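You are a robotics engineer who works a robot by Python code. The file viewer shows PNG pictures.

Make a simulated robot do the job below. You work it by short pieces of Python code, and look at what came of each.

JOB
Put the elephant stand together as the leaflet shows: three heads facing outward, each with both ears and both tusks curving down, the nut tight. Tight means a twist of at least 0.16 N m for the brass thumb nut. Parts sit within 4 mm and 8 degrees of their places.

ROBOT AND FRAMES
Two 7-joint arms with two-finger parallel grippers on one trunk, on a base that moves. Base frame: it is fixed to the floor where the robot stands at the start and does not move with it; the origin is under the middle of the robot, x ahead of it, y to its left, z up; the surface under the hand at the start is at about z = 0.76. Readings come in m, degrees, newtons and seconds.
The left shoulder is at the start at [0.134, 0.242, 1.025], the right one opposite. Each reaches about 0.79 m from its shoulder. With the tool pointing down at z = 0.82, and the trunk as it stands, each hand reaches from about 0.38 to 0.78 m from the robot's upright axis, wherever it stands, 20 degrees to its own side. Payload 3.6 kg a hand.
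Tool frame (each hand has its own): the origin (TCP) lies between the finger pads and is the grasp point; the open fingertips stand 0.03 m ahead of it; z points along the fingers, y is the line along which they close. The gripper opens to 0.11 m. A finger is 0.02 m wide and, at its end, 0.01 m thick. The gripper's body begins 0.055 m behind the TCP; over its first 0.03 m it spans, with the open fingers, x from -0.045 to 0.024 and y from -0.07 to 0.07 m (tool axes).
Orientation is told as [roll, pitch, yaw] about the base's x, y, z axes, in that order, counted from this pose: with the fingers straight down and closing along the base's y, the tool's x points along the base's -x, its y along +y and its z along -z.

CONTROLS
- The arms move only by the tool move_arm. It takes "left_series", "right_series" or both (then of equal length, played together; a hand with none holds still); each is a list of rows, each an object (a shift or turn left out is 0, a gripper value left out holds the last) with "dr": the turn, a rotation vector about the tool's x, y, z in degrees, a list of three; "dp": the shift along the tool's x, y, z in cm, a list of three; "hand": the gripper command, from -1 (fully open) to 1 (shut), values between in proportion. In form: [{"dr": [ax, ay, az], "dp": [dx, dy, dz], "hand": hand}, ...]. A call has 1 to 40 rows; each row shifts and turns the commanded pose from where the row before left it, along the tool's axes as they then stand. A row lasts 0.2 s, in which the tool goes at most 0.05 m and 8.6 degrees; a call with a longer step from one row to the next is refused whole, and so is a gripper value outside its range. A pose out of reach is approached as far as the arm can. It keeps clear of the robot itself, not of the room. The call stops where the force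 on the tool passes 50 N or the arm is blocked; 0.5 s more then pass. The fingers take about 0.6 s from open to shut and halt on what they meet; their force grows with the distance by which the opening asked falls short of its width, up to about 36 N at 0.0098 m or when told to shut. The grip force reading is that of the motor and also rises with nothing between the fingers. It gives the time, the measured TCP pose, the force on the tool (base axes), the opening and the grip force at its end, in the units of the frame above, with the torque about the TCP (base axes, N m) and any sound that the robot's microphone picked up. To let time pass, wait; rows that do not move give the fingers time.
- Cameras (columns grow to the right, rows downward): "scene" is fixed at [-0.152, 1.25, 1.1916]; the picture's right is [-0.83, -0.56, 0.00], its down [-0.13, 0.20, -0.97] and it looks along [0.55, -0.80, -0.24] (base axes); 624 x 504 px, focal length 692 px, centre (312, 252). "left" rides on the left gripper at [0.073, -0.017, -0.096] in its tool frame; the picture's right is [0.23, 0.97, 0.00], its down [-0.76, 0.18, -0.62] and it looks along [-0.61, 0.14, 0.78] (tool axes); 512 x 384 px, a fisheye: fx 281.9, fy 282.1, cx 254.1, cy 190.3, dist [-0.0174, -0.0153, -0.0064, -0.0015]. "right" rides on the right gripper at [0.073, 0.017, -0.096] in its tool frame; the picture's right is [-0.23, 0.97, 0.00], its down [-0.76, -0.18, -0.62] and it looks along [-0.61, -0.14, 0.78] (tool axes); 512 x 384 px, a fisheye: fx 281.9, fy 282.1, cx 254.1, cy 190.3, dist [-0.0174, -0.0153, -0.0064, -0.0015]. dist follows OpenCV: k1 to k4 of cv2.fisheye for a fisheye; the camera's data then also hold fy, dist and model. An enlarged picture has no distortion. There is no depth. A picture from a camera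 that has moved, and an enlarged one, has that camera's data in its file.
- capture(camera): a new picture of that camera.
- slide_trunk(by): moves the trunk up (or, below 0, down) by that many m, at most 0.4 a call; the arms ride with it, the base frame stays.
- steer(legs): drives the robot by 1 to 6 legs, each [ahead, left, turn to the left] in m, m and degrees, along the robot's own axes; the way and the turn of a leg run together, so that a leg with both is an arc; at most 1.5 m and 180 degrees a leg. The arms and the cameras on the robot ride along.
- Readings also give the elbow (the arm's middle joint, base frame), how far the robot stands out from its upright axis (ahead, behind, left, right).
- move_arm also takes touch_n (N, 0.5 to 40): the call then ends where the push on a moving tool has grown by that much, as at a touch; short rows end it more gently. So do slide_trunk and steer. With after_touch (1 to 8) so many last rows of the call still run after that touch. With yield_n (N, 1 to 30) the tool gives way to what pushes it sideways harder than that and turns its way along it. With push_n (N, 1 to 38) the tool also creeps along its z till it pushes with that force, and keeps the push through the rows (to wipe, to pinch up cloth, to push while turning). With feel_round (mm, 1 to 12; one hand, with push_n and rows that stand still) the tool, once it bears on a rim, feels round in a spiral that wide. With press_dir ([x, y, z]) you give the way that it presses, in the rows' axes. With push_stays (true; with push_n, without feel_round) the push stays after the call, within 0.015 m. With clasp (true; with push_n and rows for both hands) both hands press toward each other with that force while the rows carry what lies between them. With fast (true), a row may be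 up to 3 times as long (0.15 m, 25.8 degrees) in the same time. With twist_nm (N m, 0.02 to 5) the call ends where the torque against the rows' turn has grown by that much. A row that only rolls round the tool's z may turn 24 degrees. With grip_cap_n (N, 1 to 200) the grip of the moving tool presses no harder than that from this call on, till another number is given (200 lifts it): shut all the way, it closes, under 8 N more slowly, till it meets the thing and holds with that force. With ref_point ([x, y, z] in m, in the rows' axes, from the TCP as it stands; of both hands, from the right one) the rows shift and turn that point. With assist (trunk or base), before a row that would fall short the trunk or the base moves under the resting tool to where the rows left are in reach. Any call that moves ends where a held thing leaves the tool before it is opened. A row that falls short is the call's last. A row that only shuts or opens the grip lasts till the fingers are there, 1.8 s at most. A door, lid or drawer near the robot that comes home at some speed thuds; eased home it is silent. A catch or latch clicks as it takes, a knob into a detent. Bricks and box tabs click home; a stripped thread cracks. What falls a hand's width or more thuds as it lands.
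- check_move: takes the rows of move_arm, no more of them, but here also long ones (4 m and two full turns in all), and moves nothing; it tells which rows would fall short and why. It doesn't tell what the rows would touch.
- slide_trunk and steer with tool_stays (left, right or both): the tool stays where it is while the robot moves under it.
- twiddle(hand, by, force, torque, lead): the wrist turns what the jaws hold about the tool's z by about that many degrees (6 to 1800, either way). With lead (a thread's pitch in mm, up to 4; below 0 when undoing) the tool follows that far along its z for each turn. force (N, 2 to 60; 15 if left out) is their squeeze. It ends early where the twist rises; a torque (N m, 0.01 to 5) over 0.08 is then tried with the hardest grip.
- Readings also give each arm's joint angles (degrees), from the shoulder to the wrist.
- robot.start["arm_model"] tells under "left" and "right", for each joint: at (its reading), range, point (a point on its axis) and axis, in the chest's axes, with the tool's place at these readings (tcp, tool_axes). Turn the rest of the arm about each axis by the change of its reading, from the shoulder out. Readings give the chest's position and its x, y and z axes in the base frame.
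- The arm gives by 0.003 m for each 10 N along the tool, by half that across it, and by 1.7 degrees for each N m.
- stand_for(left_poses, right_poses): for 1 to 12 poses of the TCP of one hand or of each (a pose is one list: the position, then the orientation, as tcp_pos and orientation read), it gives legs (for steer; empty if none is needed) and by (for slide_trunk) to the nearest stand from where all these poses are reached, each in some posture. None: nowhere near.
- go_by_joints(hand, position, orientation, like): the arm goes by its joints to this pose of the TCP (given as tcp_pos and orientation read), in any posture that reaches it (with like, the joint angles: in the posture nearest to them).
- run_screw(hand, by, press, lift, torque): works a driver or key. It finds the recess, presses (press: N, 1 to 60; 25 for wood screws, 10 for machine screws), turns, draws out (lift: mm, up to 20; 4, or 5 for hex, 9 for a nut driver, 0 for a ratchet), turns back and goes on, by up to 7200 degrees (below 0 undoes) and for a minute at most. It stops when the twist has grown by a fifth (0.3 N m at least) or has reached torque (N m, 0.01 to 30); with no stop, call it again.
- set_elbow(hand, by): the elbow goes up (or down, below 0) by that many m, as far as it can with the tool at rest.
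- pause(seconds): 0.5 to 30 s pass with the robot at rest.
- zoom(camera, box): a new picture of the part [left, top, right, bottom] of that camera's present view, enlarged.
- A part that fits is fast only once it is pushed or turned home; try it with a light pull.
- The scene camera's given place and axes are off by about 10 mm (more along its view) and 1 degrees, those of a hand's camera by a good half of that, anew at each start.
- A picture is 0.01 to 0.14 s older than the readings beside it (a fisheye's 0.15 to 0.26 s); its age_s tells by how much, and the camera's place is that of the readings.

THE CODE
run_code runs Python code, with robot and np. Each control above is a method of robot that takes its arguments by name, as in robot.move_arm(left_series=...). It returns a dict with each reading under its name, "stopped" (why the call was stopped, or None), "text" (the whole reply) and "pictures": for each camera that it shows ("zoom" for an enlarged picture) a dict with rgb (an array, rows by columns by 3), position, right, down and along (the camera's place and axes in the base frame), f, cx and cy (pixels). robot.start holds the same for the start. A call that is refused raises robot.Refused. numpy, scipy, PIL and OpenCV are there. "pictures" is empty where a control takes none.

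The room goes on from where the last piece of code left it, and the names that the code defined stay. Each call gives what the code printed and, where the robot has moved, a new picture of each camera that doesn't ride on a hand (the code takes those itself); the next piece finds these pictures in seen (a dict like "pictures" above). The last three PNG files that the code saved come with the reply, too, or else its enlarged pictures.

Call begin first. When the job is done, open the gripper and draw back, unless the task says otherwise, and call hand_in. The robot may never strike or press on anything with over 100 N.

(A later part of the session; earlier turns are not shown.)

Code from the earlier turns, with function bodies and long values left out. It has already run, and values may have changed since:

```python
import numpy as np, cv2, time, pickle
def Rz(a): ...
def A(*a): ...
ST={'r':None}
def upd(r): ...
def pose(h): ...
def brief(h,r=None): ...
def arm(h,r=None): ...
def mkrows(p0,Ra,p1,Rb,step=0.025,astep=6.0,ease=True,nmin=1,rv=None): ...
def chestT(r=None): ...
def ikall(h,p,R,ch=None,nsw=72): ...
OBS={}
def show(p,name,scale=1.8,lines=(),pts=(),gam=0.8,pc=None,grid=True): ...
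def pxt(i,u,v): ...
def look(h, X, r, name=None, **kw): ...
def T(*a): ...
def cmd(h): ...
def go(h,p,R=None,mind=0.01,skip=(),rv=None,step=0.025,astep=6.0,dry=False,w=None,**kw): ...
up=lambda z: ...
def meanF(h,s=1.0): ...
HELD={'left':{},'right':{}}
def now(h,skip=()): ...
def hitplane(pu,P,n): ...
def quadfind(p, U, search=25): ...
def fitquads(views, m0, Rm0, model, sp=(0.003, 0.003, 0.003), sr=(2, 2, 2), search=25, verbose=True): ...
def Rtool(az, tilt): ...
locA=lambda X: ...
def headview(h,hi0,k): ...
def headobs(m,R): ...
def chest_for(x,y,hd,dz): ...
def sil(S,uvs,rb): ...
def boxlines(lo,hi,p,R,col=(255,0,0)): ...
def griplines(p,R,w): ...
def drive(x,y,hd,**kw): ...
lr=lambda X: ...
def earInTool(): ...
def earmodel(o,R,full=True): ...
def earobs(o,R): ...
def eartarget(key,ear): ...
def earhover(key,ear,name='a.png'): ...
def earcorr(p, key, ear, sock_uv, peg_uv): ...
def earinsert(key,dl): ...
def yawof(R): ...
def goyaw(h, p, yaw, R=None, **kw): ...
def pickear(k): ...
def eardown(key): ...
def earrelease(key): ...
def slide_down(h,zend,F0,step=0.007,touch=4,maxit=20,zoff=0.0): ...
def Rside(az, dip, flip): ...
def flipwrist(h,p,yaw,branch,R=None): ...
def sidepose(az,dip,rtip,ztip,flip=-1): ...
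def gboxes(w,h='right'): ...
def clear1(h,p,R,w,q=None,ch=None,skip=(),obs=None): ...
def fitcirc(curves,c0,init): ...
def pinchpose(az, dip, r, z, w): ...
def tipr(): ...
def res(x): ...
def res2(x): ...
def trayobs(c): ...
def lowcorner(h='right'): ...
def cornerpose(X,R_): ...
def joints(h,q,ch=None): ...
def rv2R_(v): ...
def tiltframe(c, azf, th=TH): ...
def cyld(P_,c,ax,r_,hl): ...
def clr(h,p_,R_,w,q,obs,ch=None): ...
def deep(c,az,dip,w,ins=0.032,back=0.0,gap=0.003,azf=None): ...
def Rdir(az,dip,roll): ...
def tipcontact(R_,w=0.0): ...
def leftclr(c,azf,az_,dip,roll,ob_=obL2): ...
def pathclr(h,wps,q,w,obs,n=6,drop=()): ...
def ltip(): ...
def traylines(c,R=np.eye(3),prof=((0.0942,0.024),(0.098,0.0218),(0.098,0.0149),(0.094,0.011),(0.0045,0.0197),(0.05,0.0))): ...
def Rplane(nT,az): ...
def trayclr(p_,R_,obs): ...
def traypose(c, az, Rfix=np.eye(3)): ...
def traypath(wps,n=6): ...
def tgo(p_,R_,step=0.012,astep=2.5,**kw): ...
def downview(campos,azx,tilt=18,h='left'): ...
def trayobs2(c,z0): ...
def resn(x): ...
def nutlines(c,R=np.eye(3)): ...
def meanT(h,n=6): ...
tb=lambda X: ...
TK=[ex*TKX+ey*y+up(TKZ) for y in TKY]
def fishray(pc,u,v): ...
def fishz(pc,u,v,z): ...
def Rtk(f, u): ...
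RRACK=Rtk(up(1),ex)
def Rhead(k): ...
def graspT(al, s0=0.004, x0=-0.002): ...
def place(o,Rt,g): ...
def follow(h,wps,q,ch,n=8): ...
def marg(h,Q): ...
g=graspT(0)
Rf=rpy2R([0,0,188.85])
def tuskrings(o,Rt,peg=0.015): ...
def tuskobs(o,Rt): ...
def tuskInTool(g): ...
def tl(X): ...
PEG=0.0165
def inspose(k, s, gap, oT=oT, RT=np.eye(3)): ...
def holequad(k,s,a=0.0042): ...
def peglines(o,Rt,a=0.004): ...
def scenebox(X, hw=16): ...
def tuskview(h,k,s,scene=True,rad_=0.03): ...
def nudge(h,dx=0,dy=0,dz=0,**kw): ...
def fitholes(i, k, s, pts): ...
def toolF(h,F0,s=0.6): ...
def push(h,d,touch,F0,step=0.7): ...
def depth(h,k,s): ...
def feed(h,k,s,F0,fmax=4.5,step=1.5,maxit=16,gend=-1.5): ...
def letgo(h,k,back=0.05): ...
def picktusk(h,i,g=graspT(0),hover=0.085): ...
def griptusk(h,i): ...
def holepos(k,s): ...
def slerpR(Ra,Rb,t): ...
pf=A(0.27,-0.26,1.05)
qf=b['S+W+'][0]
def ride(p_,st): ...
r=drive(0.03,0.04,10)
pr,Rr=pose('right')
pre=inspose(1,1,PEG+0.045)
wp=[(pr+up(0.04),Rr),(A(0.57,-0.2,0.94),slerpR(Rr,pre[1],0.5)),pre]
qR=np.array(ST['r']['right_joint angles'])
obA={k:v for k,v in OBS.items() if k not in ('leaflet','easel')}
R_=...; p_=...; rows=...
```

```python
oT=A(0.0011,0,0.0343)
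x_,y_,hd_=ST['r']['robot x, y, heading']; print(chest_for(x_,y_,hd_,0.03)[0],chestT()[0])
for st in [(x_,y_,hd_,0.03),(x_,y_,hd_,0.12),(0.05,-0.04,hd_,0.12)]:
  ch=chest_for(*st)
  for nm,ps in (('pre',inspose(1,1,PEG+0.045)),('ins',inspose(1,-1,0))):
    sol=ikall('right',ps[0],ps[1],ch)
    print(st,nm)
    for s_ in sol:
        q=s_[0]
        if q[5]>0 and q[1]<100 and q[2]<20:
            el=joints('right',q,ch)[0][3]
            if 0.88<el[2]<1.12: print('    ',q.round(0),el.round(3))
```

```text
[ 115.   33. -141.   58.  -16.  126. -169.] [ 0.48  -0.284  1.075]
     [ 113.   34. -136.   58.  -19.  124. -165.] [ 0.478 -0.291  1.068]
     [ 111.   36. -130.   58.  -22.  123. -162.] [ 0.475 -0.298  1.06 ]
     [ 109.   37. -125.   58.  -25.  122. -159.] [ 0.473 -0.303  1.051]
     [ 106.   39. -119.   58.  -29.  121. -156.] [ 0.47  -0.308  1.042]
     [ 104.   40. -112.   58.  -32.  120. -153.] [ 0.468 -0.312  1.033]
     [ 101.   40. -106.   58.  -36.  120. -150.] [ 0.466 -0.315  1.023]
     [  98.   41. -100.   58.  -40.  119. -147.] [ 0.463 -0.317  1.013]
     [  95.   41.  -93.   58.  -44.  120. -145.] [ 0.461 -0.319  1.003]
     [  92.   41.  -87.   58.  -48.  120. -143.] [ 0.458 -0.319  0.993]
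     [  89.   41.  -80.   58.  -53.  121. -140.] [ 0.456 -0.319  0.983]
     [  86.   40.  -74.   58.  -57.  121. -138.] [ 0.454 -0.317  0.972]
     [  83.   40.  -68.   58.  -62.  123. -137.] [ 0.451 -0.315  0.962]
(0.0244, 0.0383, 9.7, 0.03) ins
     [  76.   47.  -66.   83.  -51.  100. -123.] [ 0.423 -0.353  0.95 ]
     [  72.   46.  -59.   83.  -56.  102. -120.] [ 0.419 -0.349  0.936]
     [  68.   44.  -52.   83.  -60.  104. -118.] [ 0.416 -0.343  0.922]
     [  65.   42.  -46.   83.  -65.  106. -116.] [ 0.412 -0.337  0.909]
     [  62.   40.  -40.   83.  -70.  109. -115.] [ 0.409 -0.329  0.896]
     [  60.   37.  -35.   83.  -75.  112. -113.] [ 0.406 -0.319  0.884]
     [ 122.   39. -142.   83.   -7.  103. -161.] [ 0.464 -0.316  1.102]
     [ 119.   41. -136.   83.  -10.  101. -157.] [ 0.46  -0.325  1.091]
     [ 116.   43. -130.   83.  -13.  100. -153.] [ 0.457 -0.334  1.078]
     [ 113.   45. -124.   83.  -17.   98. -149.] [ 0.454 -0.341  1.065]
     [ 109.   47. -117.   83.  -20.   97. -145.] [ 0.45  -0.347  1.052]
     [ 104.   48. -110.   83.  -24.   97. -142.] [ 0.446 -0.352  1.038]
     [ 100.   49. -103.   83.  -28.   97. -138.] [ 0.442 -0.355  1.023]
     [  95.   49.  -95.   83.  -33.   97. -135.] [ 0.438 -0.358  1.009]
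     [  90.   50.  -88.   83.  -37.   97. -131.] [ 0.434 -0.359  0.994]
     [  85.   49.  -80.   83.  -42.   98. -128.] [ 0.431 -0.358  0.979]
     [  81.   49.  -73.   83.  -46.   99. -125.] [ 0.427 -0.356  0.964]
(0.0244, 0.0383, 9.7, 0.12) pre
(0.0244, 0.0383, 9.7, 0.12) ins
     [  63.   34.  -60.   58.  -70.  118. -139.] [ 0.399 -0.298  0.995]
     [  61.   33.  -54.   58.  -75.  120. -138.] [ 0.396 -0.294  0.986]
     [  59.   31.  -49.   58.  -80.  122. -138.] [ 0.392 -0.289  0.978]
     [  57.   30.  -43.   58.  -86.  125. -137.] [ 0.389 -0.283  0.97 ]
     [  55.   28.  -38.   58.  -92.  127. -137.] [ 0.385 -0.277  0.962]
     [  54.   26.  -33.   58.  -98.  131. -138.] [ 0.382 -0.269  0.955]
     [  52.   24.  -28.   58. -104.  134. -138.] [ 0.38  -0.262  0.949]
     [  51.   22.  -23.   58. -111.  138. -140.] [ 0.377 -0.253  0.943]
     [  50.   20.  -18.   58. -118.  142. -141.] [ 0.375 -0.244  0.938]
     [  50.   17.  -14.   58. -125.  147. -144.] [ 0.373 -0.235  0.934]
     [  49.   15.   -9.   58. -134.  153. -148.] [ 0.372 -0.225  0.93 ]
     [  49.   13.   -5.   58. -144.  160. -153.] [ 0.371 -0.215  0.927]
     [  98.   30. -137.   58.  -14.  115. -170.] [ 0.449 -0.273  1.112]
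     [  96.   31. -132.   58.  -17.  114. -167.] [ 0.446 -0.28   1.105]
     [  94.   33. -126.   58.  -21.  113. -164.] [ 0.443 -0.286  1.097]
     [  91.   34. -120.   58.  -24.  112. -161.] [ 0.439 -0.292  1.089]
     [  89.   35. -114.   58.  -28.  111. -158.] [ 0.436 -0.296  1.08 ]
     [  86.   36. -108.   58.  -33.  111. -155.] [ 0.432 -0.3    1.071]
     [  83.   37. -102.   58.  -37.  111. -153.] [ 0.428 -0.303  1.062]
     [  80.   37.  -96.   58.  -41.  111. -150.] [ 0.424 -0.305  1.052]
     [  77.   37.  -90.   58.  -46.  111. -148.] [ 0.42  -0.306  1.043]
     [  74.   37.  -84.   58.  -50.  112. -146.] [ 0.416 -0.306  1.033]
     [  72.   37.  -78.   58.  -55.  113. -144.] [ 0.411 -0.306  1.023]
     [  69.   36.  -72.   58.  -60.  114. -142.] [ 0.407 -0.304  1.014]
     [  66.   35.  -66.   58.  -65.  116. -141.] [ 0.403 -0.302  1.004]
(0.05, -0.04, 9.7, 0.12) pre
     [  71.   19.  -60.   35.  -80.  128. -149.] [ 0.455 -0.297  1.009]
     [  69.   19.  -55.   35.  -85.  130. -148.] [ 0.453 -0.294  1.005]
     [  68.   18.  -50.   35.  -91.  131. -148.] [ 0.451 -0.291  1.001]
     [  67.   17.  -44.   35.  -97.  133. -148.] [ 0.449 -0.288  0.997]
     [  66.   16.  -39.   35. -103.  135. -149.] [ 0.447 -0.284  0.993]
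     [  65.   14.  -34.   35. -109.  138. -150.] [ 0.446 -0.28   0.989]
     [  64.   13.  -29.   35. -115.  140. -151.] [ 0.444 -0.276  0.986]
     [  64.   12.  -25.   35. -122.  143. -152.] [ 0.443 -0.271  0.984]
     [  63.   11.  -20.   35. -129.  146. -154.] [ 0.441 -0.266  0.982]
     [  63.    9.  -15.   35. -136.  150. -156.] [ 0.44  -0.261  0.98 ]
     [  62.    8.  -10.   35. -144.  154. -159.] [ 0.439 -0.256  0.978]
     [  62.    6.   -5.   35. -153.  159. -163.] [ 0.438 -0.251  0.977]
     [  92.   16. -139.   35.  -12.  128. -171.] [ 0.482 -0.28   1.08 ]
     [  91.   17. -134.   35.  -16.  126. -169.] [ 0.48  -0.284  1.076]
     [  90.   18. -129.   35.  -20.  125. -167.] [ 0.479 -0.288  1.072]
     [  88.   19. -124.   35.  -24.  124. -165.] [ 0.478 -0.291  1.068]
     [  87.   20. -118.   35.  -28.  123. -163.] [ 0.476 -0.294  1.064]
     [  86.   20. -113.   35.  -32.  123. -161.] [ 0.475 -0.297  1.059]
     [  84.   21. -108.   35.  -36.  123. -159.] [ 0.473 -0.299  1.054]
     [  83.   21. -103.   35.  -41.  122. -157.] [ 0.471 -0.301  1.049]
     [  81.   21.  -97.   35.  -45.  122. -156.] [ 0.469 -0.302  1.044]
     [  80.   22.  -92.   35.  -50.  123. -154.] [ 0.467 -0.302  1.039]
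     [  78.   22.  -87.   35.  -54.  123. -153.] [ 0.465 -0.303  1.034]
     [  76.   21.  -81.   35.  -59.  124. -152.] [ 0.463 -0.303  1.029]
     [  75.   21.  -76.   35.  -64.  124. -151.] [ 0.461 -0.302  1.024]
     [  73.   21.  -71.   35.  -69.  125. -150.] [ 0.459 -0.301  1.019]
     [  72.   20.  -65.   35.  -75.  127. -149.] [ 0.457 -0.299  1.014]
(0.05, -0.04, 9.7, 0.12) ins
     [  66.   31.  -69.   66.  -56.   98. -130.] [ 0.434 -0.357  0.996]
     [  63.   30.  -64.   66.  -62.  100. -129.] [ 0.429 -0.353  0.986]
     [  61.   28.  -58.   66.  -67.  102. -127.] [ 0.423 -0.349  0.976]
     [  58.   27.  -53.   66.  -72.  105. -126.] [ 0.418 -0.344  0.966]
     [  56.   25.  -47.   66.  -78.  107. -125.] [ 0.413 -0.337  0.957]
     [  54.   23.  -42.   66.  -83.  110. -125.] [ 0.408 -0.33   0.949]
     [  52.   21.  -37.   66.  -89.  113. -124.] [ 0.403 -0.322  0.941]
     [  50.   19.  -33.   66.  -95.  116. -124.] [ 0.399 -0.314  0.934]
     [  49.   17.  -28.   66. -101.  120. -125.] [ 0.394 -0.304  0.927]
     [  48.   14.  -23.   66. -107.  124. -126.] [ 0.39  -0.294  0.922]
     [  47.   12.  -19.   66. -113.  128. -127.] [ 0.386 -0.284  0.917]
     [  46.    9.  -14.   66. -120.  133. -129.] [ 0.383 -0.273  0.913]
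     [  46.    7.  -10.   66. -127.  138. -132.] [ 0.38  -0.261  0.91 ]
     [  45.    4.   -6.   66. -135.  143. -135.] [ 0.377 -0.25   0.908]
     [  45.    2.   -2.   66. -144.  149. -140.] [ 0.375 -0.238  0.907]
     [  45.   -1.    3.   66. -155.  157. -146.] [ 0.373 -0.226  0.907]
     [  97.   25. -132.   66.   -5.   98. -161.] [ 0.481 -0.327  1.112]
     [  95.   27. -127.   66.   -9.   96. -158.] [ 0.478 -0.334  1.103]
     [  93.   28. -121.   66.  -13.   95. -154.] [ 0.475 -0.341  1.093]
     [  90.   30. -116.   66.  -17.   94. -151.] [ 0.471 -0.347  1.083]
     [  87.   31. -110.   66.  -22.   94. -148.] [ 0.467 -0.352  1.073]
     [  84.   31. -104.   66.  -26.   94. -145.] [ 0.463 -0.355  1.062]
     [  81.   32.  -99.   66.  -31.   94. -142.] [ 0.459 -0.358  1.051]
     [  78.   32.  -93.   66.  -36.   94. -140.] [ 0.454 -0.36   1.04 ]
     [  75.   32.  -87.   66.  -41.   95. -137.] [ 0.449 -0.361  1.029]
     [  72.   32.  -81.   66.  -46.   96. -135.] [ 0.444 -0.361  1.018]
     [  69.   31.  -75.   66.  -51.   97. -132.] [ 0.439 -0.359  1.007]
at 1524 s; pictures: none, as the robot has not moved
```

```python
pre=inspose(1,1,PEG+0.035)
wp=[(pr+up(0.04),Rr),(A(0.52,-0.26,0.93),slerpR(Rr,pre[1],0.25)),(A(0.57,-0.19,0.94),slerpR(Rr,pre[1],0.55)),(A(0.60,-0.11,0.935),slerpR(Rr,pre[1],0.8)),pre]
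for p2,R2 in wp:
    r=go('right',p2,R2,skip=('wrist2',)); arm('right'); now('right')
    if ST['r']['right_elbow'][2]<0.97:
        r=robot.set_elbow(hand='right',by=0.05); upd(r); arm('right')
brief('right')
```

```text
right q [82.0, 100.2, -61.6, 127.4, -120.0, 110.4, -6.3] elbow [0.2195, -0.4872, 1.0779] chest [0.1277, 0.0555, 1.0589]
clearance now (0.0453, 'tk4', 'tuskh')
right q [86.3, 93.3, -60.7, 118.9, -95.5, 93.0, -23.2] elbow [0.2524, -0.4848, 1.0638] chest [0.1277, 0.0556, 1.0589]
clearance now (0.0814, 'tk3', 'tuskh')
right q [80.8, 80.1, -62.9, 101.7, -66.4, 82.1, -63.0] elbow [0.3157, -0.4618, 1.0383] chest [0.1258, 0.0556, 1.0646]
clearance now (0.0425, 'cabinet', 'fore')
right q [80.4, 60.4, -66.0, 82.9, -54.2, 94.1, -100.1] elbow [0.391, -0.404, 0.9878] chest [0.1269, 0.0555, 1.0605]
clearance now (0.0582, 'cabinet', 'fore')
right q [81.6, 40.8, -67.0, 62.0, -59.7, 118.9, -133.6] elbow [0.4486, -0.3182, 0.9574] chest [0.127, 0.0557, 1.0605]
clearance now (0.0329, 'H1', 'tuskh')
right q [96.8, 42.2, -97.9, 61.6, -39.1, 115.8, -144.4] elbow [0.4626, -0.3209, 1.0134] chest [0.1265, 0.0563, 1.0617]
right pos [ 0.6095 -0.0525  0.9308] rpy [-142.7, 89.7, 161.6] F [-0.3, -0.3, 0.3] T [-0.01, -0.01, 0.0] w 0.0117 g 35.8 stop None
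at 1534 s; pictures: scene
```

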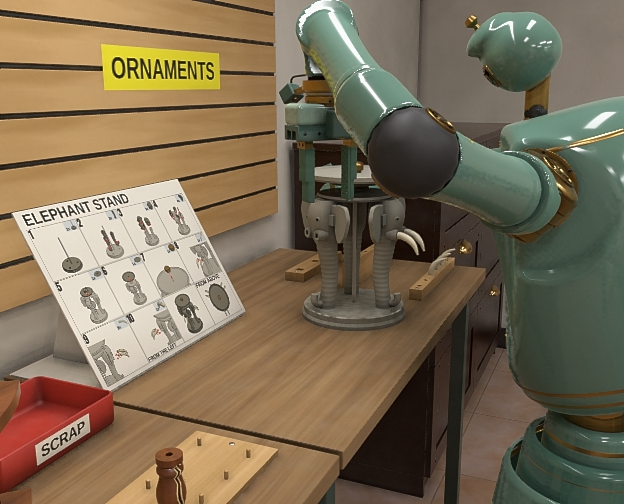

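```python
r=go('right',*inspose(1,1,PEG+0.005),step=0.006,skip=('H1','wrist2'),mind=0.005); nudge('right',0,0,0.5); brief('right'); arm('right')
p=tuskview('right',1,1,scene=False)
```

```text
right pos [ 0.5921 -0.0274  0.9314] rpy [-129.0, 89.7, 175.3] F [-0.4, 0.5, 0.1] T [0.02, 0.02, 0.03] w 0.0117 g 36.5 stop None
right q [96.1, 43.1, -96.5, 69.0, -35.3, 106.4, -139.0] elbow [0.4631, -0.3266, 1.0098] chest [0.1267, 0.0562, 1.0616]
hole in tool (model) [0.0022 0.001  0.0551] peg [0.0011 0.     0.0343]
at 1537 s; pictures: scene, a.png
```

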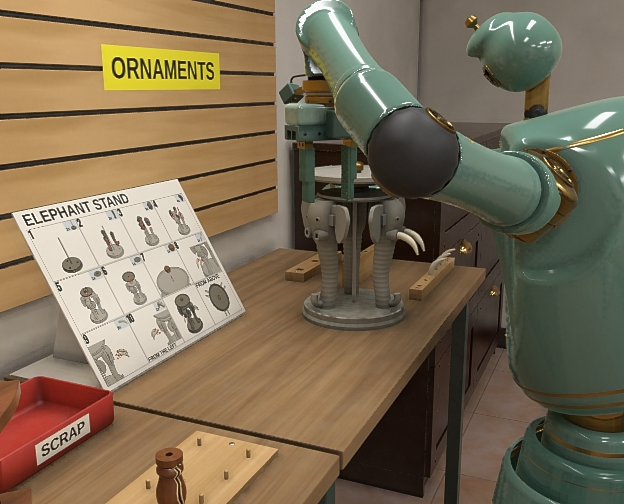

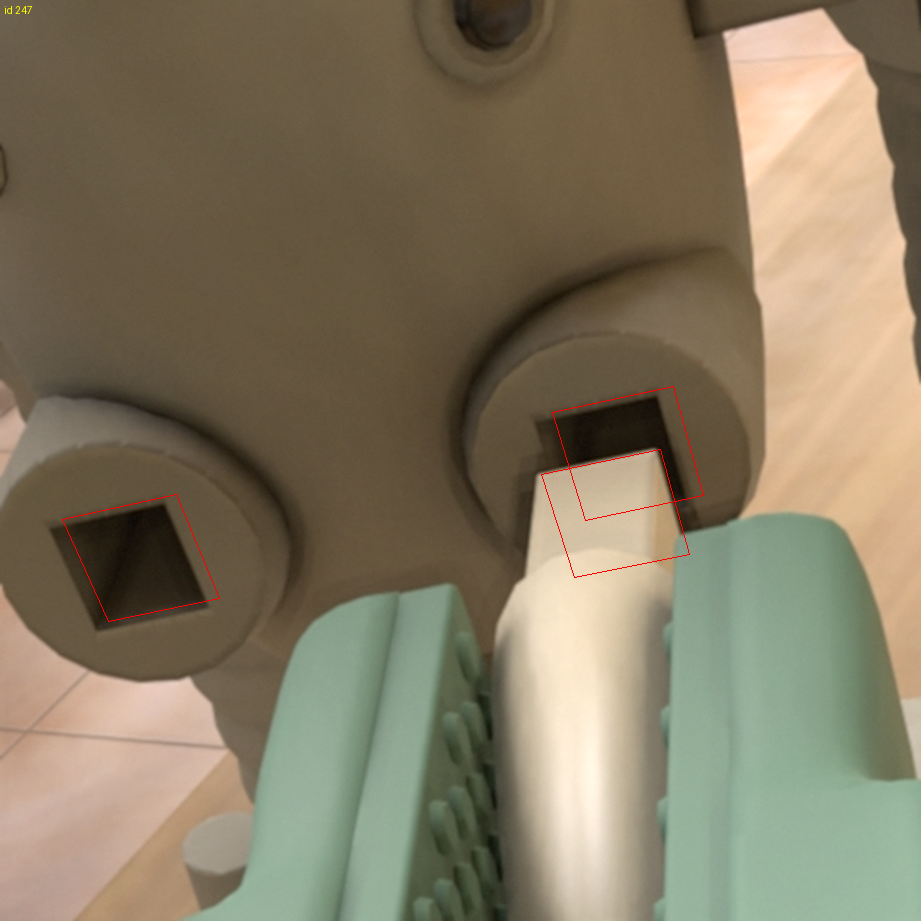

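```python
x=fitholes(247,1,1,{(0,-1,1):(536,422),(0,1,1):(658,396),(1,-1,1):(51,528),(1,1,1):(164,504),(1,1,-1):(207,606),(1,-1,-1):(97,630)})
def pegfit(i,a,b,z):
    P_=[hitplane(pxt(i,*uv),A(0,0,z),A(0,0,1)) for uv in (a,b)]; c=(P_[0]+P_[1])/2-A(0.004,0,0); print('peg centre',c.round(4),'width',round(float(np.linalg.norm(P_[0]-P_[1])),4)); return c
c=pegfit(247,(539,473),(658,448),oT[2]+PEG-0.0017); print((x-c).round(4))
```

```text
hole in tool [ 0.0014 -0.0003  0.0552] res [ 1.  0. -0. -0. -1.  1. -0. -0.  0.  0. -0. -0.  1.]
peg centre [ 0.0012 -0.0001  0.0491] width 0.008
[ 0.0002 -0.0002  0.0061]
at 1537 s; pictures: none, as the robot has not moved
```

```python
nudge('right',0.4,-0.2,1.0)
FR2=meanF('right',1)
def feed(h,k,s,F0,fmax=3.5,step=1.6,maxit=24,gend=-3):
    f=toolF(h,F0); d=depth(h,k,s)
    for i in range(maxit):
        c=np.clip(f[:2]*0.12,-0.4,0.4)*(np.abs(f[:2])>0.6)
        st=step if (f[2]>-1.4 and d>2.0 and not 15<d<18.5) else 0.8
        r=robot.move_arm(**{h+'_series':[{'dp':[c[0]/20,c[1]/20,st/20]}]*2+[{},{},{}]}); upd(r)
        f=(pose(h)[1].T@(np.array(r[h+'_mean force'])-F0)).round(1); d=depth(h,k,s)
        print('gap',d,f,[l for l in r['text'].split('\n') if 'sound' in l] or '')
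        if f[2]<-fmax or d<gend: break
    return f
f=feed('right',1,1,FR2); arm('right')
p=look('right',holepos(1,1),0.02); show(p,'a.png',grid=False)
```

```text
gap 18.9 [-0.1 -0.5  0.1] 
gap 15.7 [-0.1 -0.4  0. ] 
gap 15.7 [-0.5  0.1  0.1] 
gap 15.6 [ 0.  -0.7 -0.4] 
gap 14.5 [-0.3  0.6  0.2] 
gap 12.6 [-0.1  1.3  0.1] 
gap 12.1 [ 0.1 -0.3  0.2] 
gap 11.0 [ 0.6 -0.2 -0.2] 
gap 7.1 [-0.2 -0.6  0.1] 
gap 5.2 [-0.4 -0.9 -0.3] 
gap 5.5 [-1.4 -0.3 -0. ] 
gap 3.1 [-0.1 -0.4  0.1] 
gap 1.4 [-0.  -0.3  0.5] 
gap -1.3 [-0.1  0.3 -0. ] 
gap -0.6 [ 0.2 -0.5 -0.2] 
gap -0.6 [ 0.3 -0.5 -1.7] 
gap -0.6 [ 2.7  0.2 -3.5] 
gap -0.8 [-0.1  0.9 -3.5] 
gap -0.8 [ 0.1  0.9 -5.2] 
right q [97.1, 43.5, -97.9, 74.1, -31.4, 99.8, -136.2] elbow [0.4584, -0.3277, 1.0108] chest [0.1266, 0.0548, 1.0605]
at 1560 s; pictures: scene, a.png
```

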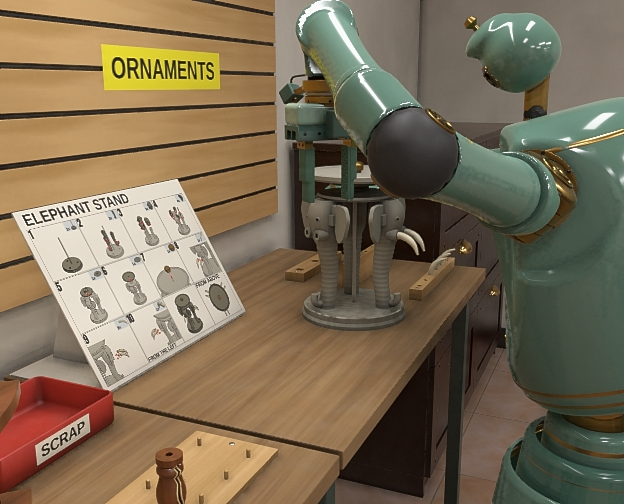

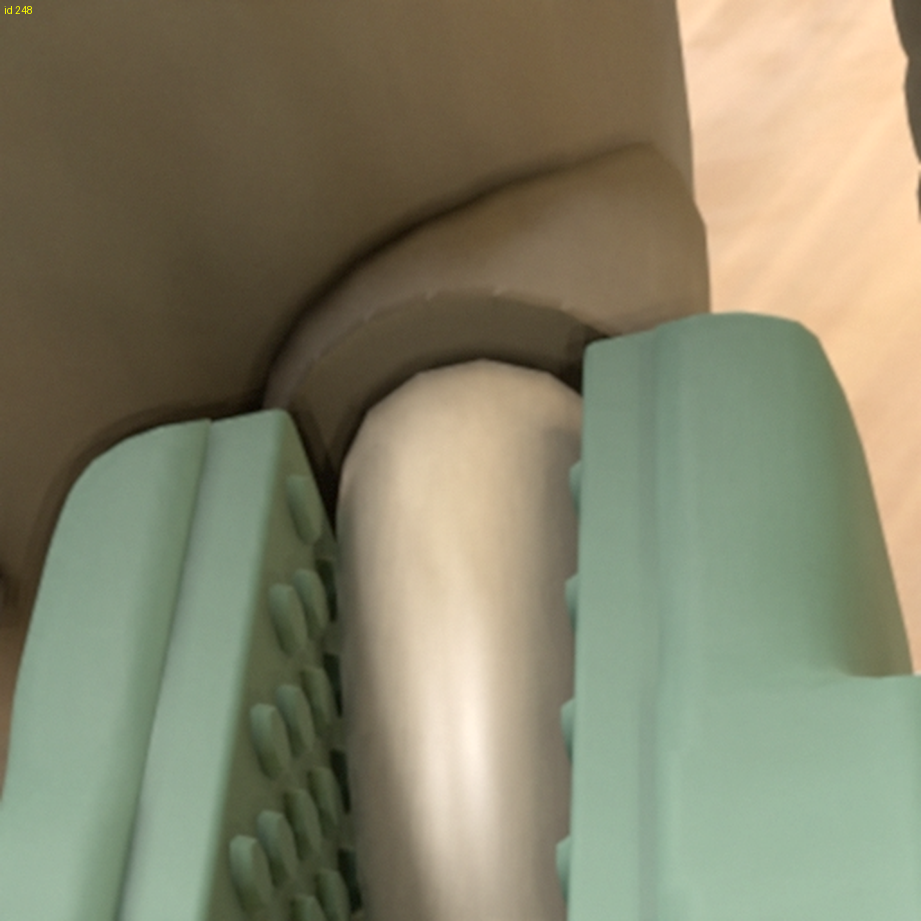

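```python
nudge('right',0,0,-0.8); letgo('right',1,0.056); HELD['right']={}; arm('right')
OBS['T11']=tuskobs(holepos(1,1),Rhead(1))
p=look('right',holepos(1,1)*0.5+holepos(1,-1)*0.5,0.04); show(p,'b.png',grid=False)
for p2,R2 in wp[3:0:-1]:
    r=go('right',p2,R2,skip=('wrist2',)); now('right')
picktusk('right',4); arm('right')
```

```text
right pos [ 0.6108 -0.0538  0.9335] rpy [-117.1, 89.7, -173.0] F [0.0, -0.4, -0.2] T [0.03, -0.01, 0.02] w 0.0195 g 0.2 stop None
right q [96.8, 42.4, -97.3, 61.7, -39.5, 115.9, -143.9] elbow [0.4593, -0.3244, 1.009] chest [0.1262, 0.0552, 1.0606]
clearance now (0.0567, 'cabinet', 'fore')
clearance now (0.0411, 'cabinet', 'fore')
clearance now (0.0811, 'cabinet', 'fore')
right pos [ 0.4567 -0.2849  0.8176] rpy [0.2, 0.0, -171.1] F [-0.5, -0.2, 0.8] T [0.0, -0.02, -0.02] w 0.0278 g 0.1 stop None
right q [111.3, 93.2, -105.1, 133.0, -128.0, 99.6, 10.8] elbow [0.2509, -0.4858, 1.0476] chest [0.1261, 0.0552, 1.0606]
at 1579 s; pictures: scene, b.png, a.png
```

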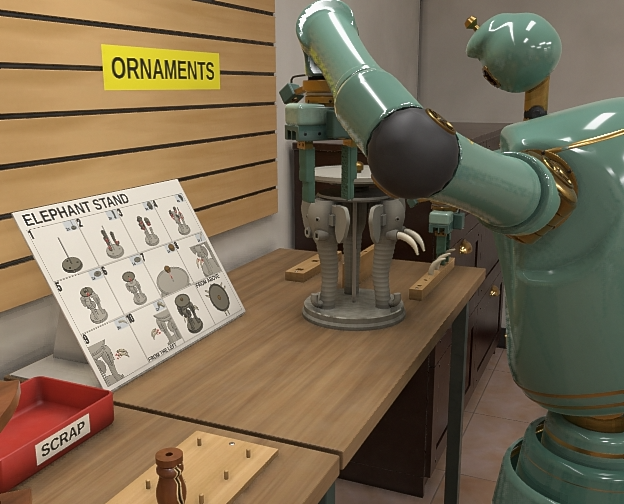

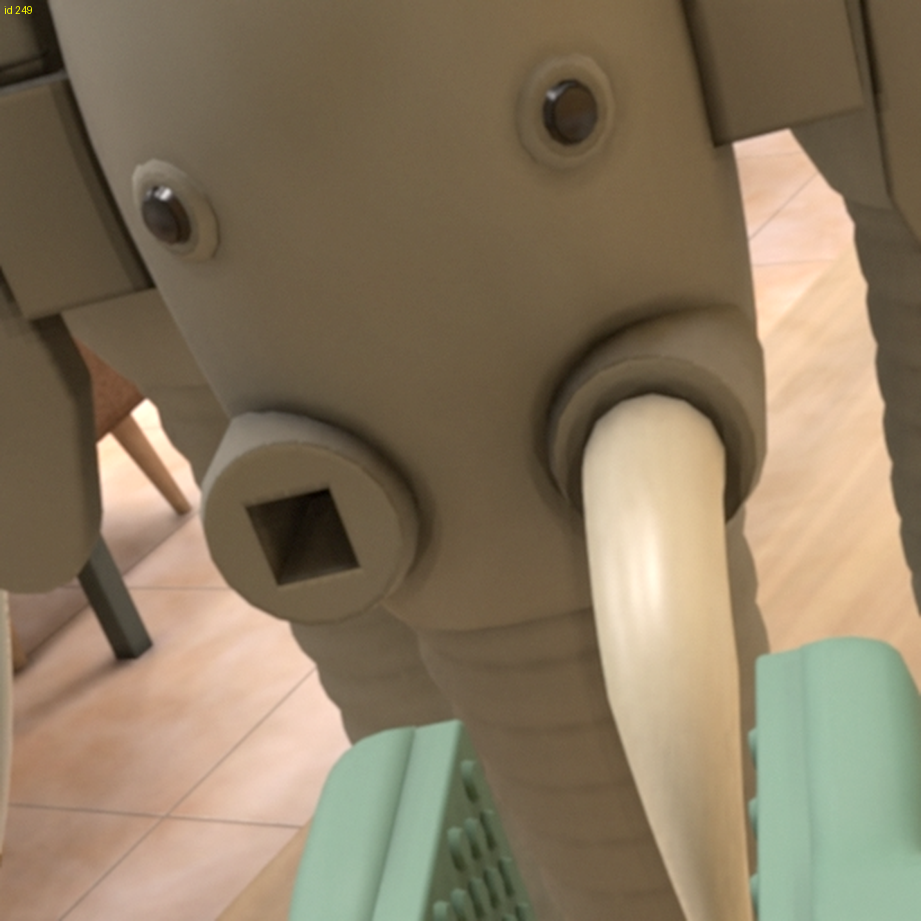

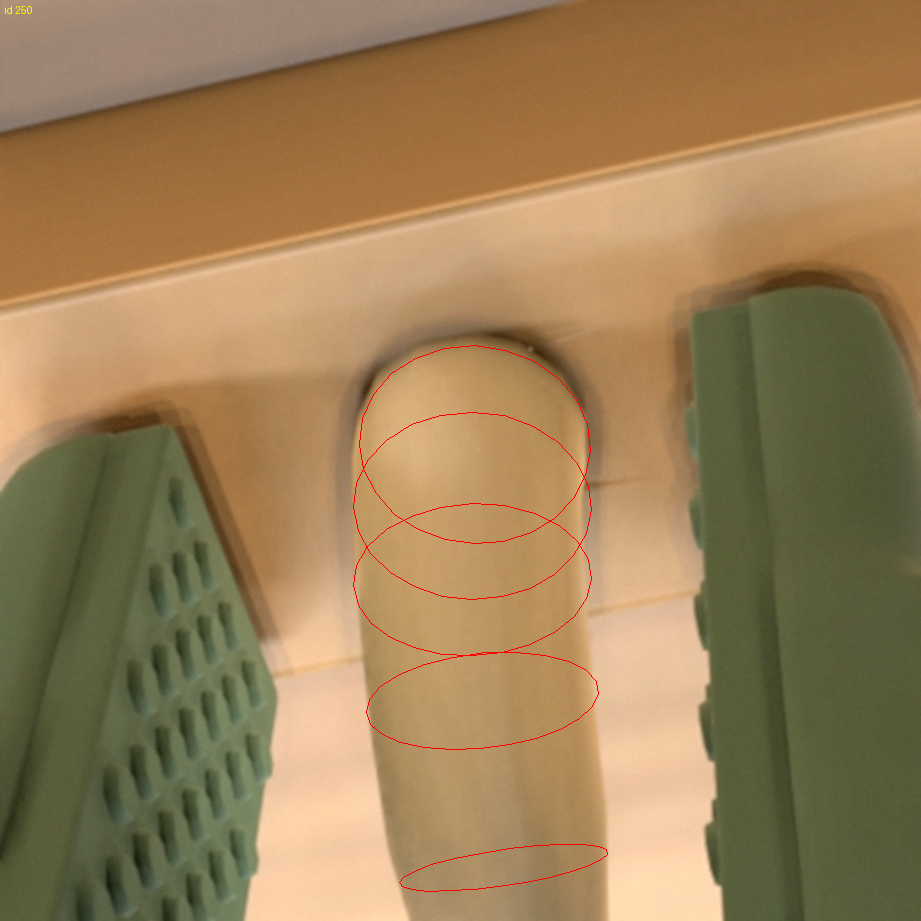

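```python
griptusk('right',4); oT=A(0.002,0,0.034)
pr,Rr=pose('right'); pre=inspose(1,-1,PEG+0.04)
wp=[(pr+up(0.04),Rr),(A(0.52,-0.24,0.93),slerpR(Rr,pre[1],0.25)),(A(0.56,-0.19,0.94),slerpR(Rr,pre[1],0.55)),(A(0.58,-0.125,0.935),slerpR(Rr,pre[1],0.8)),pre]
for p2,R2 in wp:
    r=go('right',p2,R2,skip=('wrist2',)); now('right')
    if ST['r']['right_elbow'][2]<0.97:
        r=robot.set_elbow(hand='right',by=0.05); upd(r); arm('right')
r=go('right',*inspose(1,-1,PEG+0.005),step=0.006,skip=('H1','wrist2'),mind=0.005); nudge('right',0,0,0.5); brief('right'); arm('right')
p=tuskview('right',1,-1,scene=False)
```

```text
right pos [ 0.4568 -0.2852  0.8178] rpy [0.2, 0.0, -171.1] F [0.5, 0.0, 1.4] T [0.03, -0.02, -0.02] w 0.0119 g 34.9 stop None
right pos [ 0.4576 -0.2843  0.8521] rpy [0.2, 0.0, -171.1] F [-0.1, -0.2, -0.6] T [0.04, 0.0, 0.0] w 0.0119 g 35.7 stop None
clearance now (0.0446, 'tk3', 'tuskh')
clearance now (0.0793, 'tk3', 'tuskh')
clearance now (0.0462, 'cabinet', 'fore')
clearance now (0.0469, 'cabinet', 'fore')
clearance now (0.0241, 'T11', 'tuskh')
right pos [ 0.5629 -0.0459  0.9328] rpy [-128.0, 89.8, 176.1] F [-0.1, -0.2, 0.0] T [-0.01, 0.0, -0.02] w 0.0119 g 35.8 stop None
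right q [94.0, 50.3, -93.8, 79.6, -35.3, 101.5, -135.8] elbow [0.4369, -0.3591, 1.006] chest [0.1262, 0.0562, 1.0622]
hole in tool (model) [0.0007 0.0001 0.0541] peg [0.002 0.    0.034]
at 1597 s; pictures: scene, b.png, a.png
```

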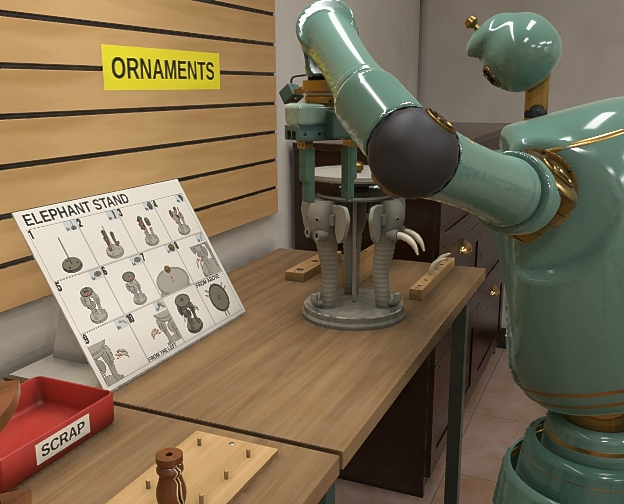

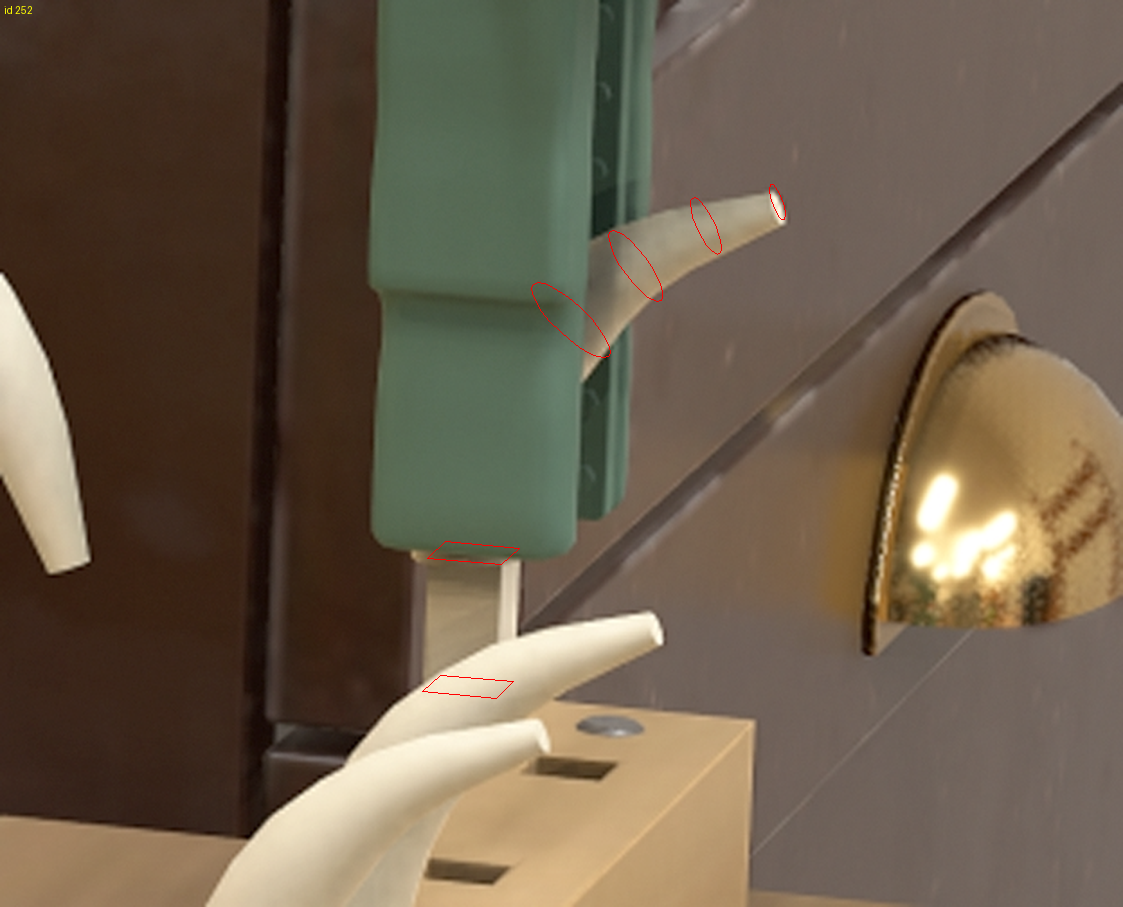

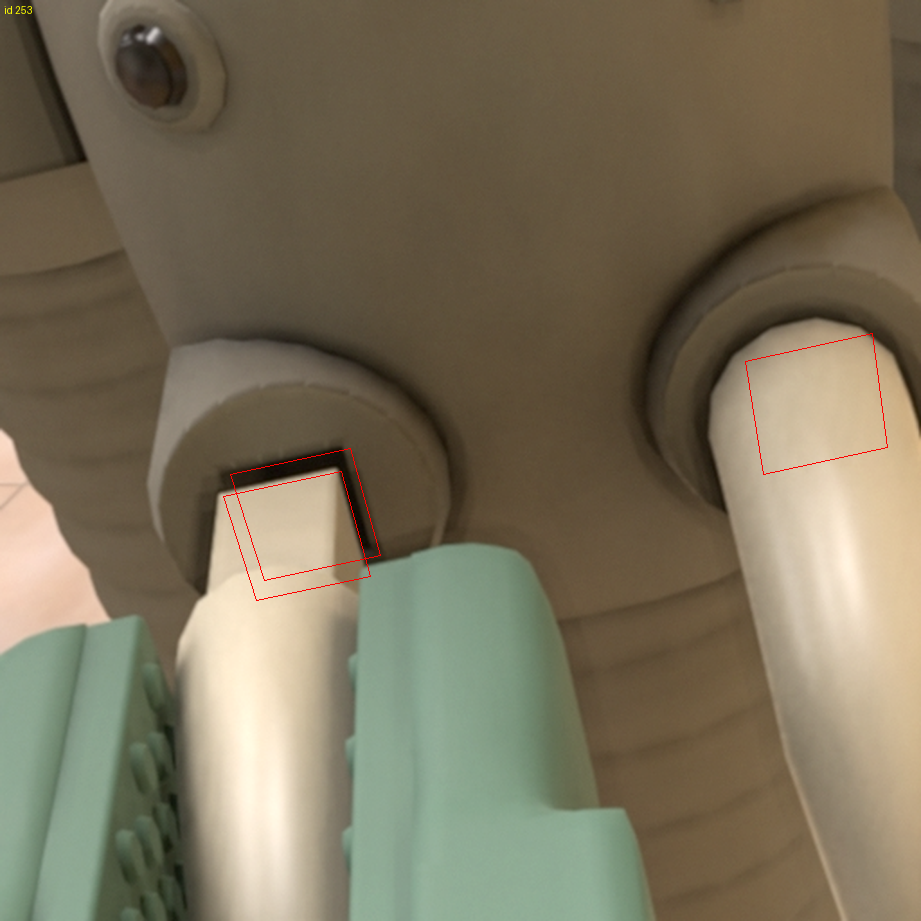

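```python
x=fitholes(253,1,-1,{(0,-1,1):(222,473),(0,1,1):(344,449)}); c=pegfit(253,(217,492),(337,467),oT[2]+PEG-0.0017); print((x-c).round(4))
nudge('right',-1.3,0,0.8)
p=tuskview('right',1,-1,scene=False)
```

```text
hole in tool [ 0.0006 -0.0005  0.054 ] res [ 1.  1. -1. -1. -0.]
peg centre [ 0.0024 -0.0003  0.0488] width 0.0081
[-0.0018 -0.0002  0.0052]
hole in tool (model) [0.0044 0.0005 0.0529] peg [0.002 0.    0.034]
at 1598 s; pictures: scene, a.png
```

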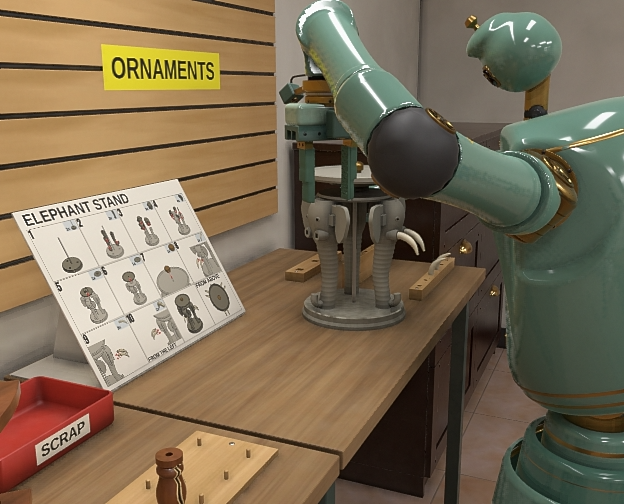

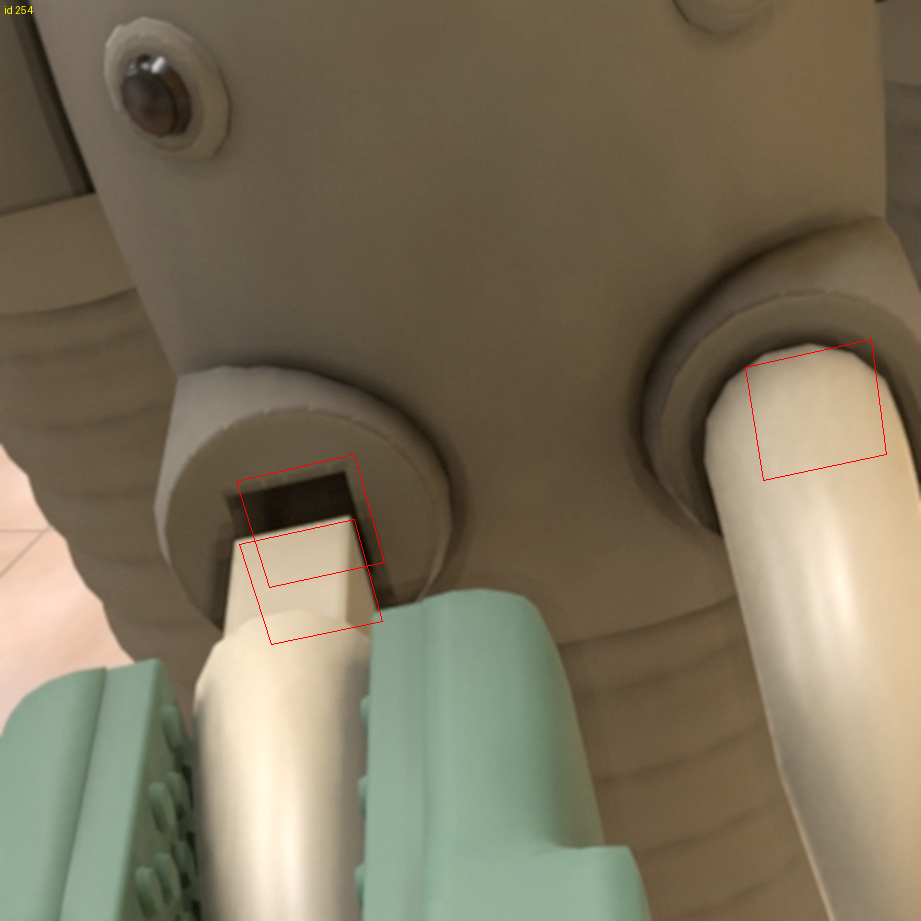

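```python
x=fitholes(254,1,-1,{(0,-1,1):(226,494),(0,1,1):(346,471)}); c=pegfit(254,(234,540),(350,515),oT[2]+PEG-0.0017); print((x-c).round(4))
nudge('right',0.5,0,0.3)
p=tuskview('right',1,-1,scene=False)
```

```text
hole in tool [ 0.0034 -0.0005  0.0528] res [ 1.  2. -1. -2. -0.]
peg centre [ 0.0024 -0.0002  0.0488] width 0.0081
[ 0.001  -0.0002  0.004 ]
hole in tool (model) [0.0039 0.0009 0.0532] peg [0.002 0.    0.034]
at 1599 s; pictures: scene, a.png
```

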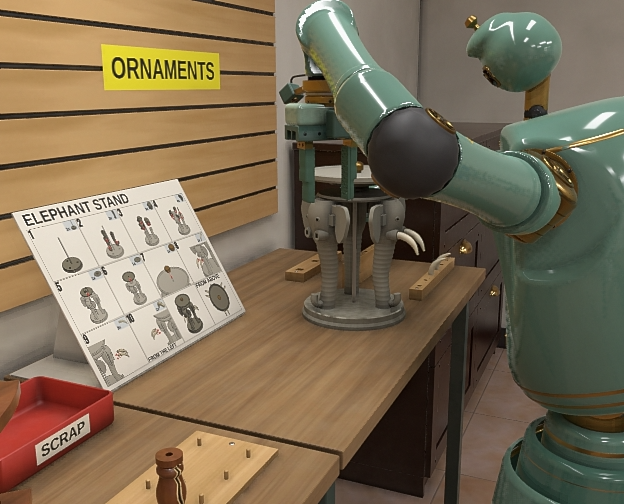

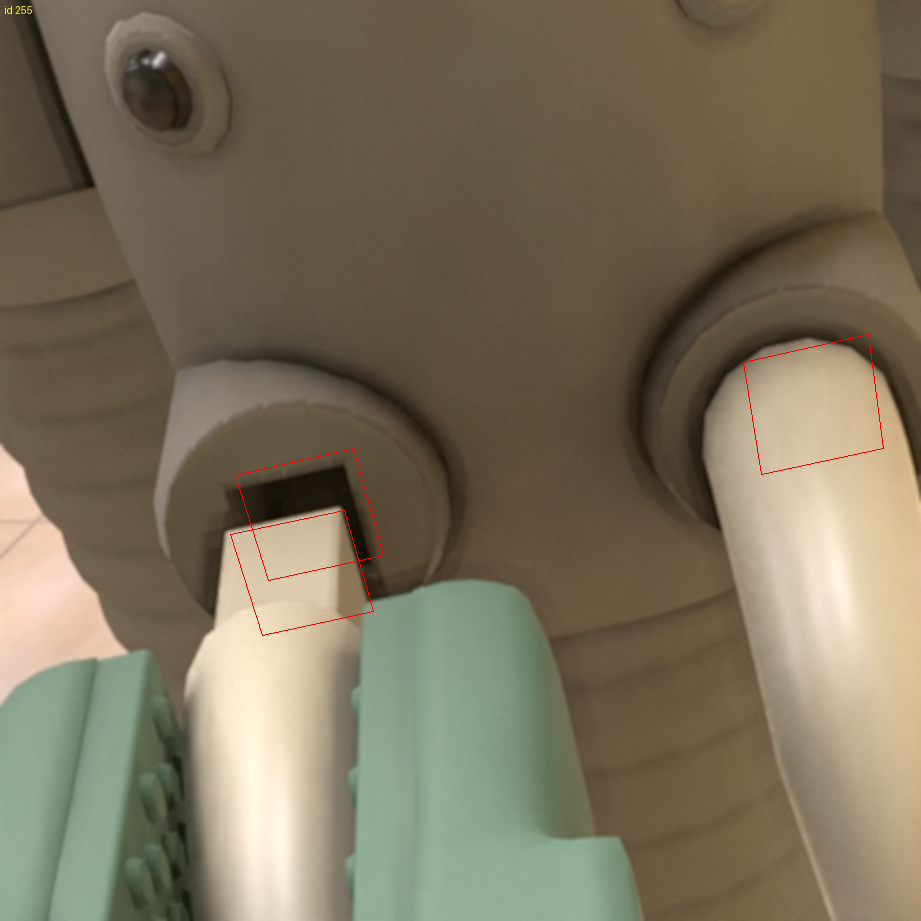

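```python
nudge('right',0.5,0.1,0.3)
FR2=meanF('right',1)
f=feed('right',1,-1,FR2); arm('right')
p=look('right',holepos(1,-1),0.02); show(p,'a.png',grid=False)
```

```text
gap 17.2 [-0.1  0.2 -0.1] 
gap 16.0 [0.1 0.2 0.1] 
gap 14.6 [-0.1  0.4  0.1] 
gap 13.6 [-0.1 -0.2 -0.1] 
gap 13.3 [ 0.4 -0.2 -0.2] 
gap 10.6 [ 0.1  0.  -0. ] 
gap 9.2 [-0.3  0.7  0.1] 
gap 8.4 [0.  0.2 0. ] 
gap 6.3 [-0.4  0.5 -0.5] 
gap 6.5 [0.5 0.5 0.1] 
gap 2.8 [ 1.8  0.3 -0.9] 
gap 1.5 [-0.2  0.9  0.2] 
gap 0.9 [-0.7  0.4  0.1] 
gap -0.3 [ 0.1 -0.1 -0.2] 
gap -0.1 [-0.4 -0.4 -0.4] 
gap -0.2 [-1.5  0.5 -1.4] 
gap -0.3 [ 0.6  0.6 -4.1] 
right q [94.4, 50.3, -94.6, 83.6, -32.8, 95.9, -133.9] elbow [0.4377, -0.3606, 1.0085] chest [0.1263, 0.0558, 1.0624]
at 1620 s; pictures: scene, a.png
```

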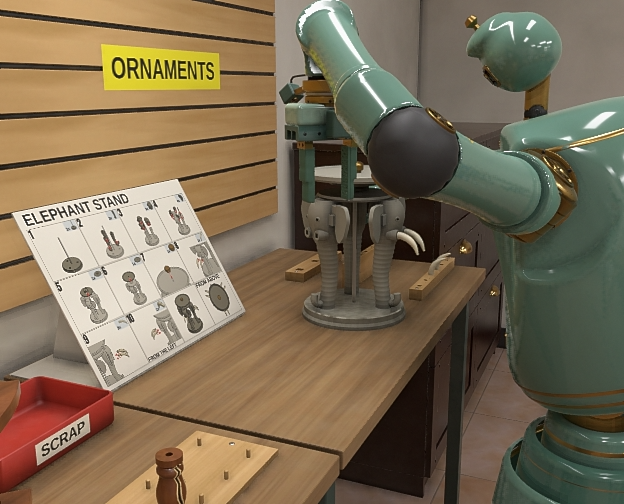

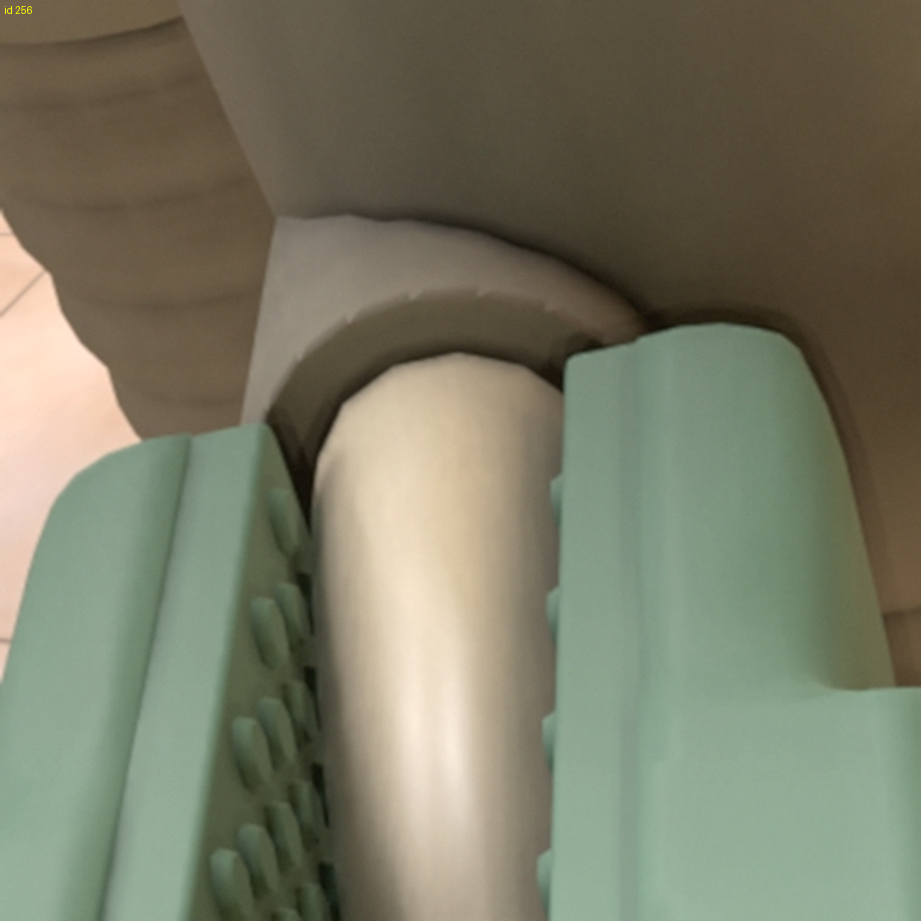

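```python
nudge('right',0,0,-0.6); letgo('right',1,0.058); HELD['right']={}
OBS['T1-1']=tuskobs(holepos(1,-1),Rhead(1))
p=look('right',holepos(1,1)*0.5+holepos(1,-1)*0.5-up(0.005),0.045); show(p,'b.png',grid=False)
for p2,R2 in wp[3:0:-1]:
    r=go('right',p2,R2,skip=('wrist2',))
go('right',A(0.47,-0.29,0.97),Rf); go('right',A(0.36,-0.36,1.0),Rf); brief('right'); arm('right')
pk=place(TK[3],RRACK,g); pk2=place(TK[2],RRACK,g)
obL3={k:v for k,v in OBS.items() if k not in ('wall','cabinet','legs','tk2','tk3','rack','easel')}
for st in [(-0.08,-0.25,-10,0.03),(-0.05,-0.3,0,0.03),(-0.05,-0.2,-20,0.03),(-0.08,-0.3,-10,0.1),(0.0,-0.35,0,0.1)]:
    ch=chest_for(*st); row=[]
    for ps in (pk2,pk):
        sol=[s_[0] for s_ in ikall('left',ps[0],ps[1],ch,nsw=36) if s_[0][5]>0 and s_[0][1]<100 and -125<s_[0][2]<-45]
        row.append([(q.round(0).astype(int).tolist(),[a for a in clr('left',ps[0],ps[1],0.028,q,obL3,ch) if a[1]!='table'][0]) for q in sol[::3]])
    print(st); [print('   ',a) for a in row[0]]
```

```text
right pos [ 0.5826 -0.075   0.9303] rpy [56.3, 89.8, 0.8] F [-0.7, -0.6, -0.3] T [0.0, 0.02, 0.0] w 0.0199 g 0.1 stop None
right pos [ 0.3595 -0.36    1.0013] rpy [-0.1, -0.1, -171.4] F [0.5, -0.4, -0.2] T [-0.02, 0.0, -0.02] w 0.0199 g 0.1 stop None
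right q [114.3, 113.5, -64.4, 135.0, -133.1, 154.6, -38.5] elbow [0.1368, -0.4881, 1.0588] chest [0.1246, 0.0551, 1.0643]
(-0.08, -0.25, -10, 0.03)
    ([113, 37, -108, 109, -116, 90, 64], (-0.0209, 'trayS', 'fore'))
    ([94, 39, -83, 109, -137, 113, 52], (-0.0314, 'H0', 'upper'))
(-0.05, -0.3, 0, 0.03)
    ([115, 31, -109, 109, -114, 88, 60], (-0.0043, 'trayS', 'fore'))
    ([87, 32, -76, 109, -147, 123, 41], (-0.0109, 'T0-1', 'upper'))
(-0.05, -0.2, -20, 0.03)
    ([117, 44, -112, 121, -117, 87, 79], (-0.0341, 'trayS', 'fore'))
    ([81, 45, -70, 121, -148, 125, 57], (-0.0583, 'H0', 'upper'))
(-0.08, -0.3, -10, 0.1)
    ([98, 42, -107, 103, -123, 85, 57], (0.0169, 'trayS', 'fore'))
    ([77, 43, -79, 103, -143, 106, 44], (0.02, 'trayS', 'fore'))
(0.0, -0.35, 0, 0.1)
    ([104, 38, -116, 114, -122, 79, 64], (0.0153, 'trayS', 'fore'))
    ([83, 42, -90, 114, -139, 101, 51], (0.0, 'trayS', 'upper'))
at 1636 s; pictures: scene, b.png
```

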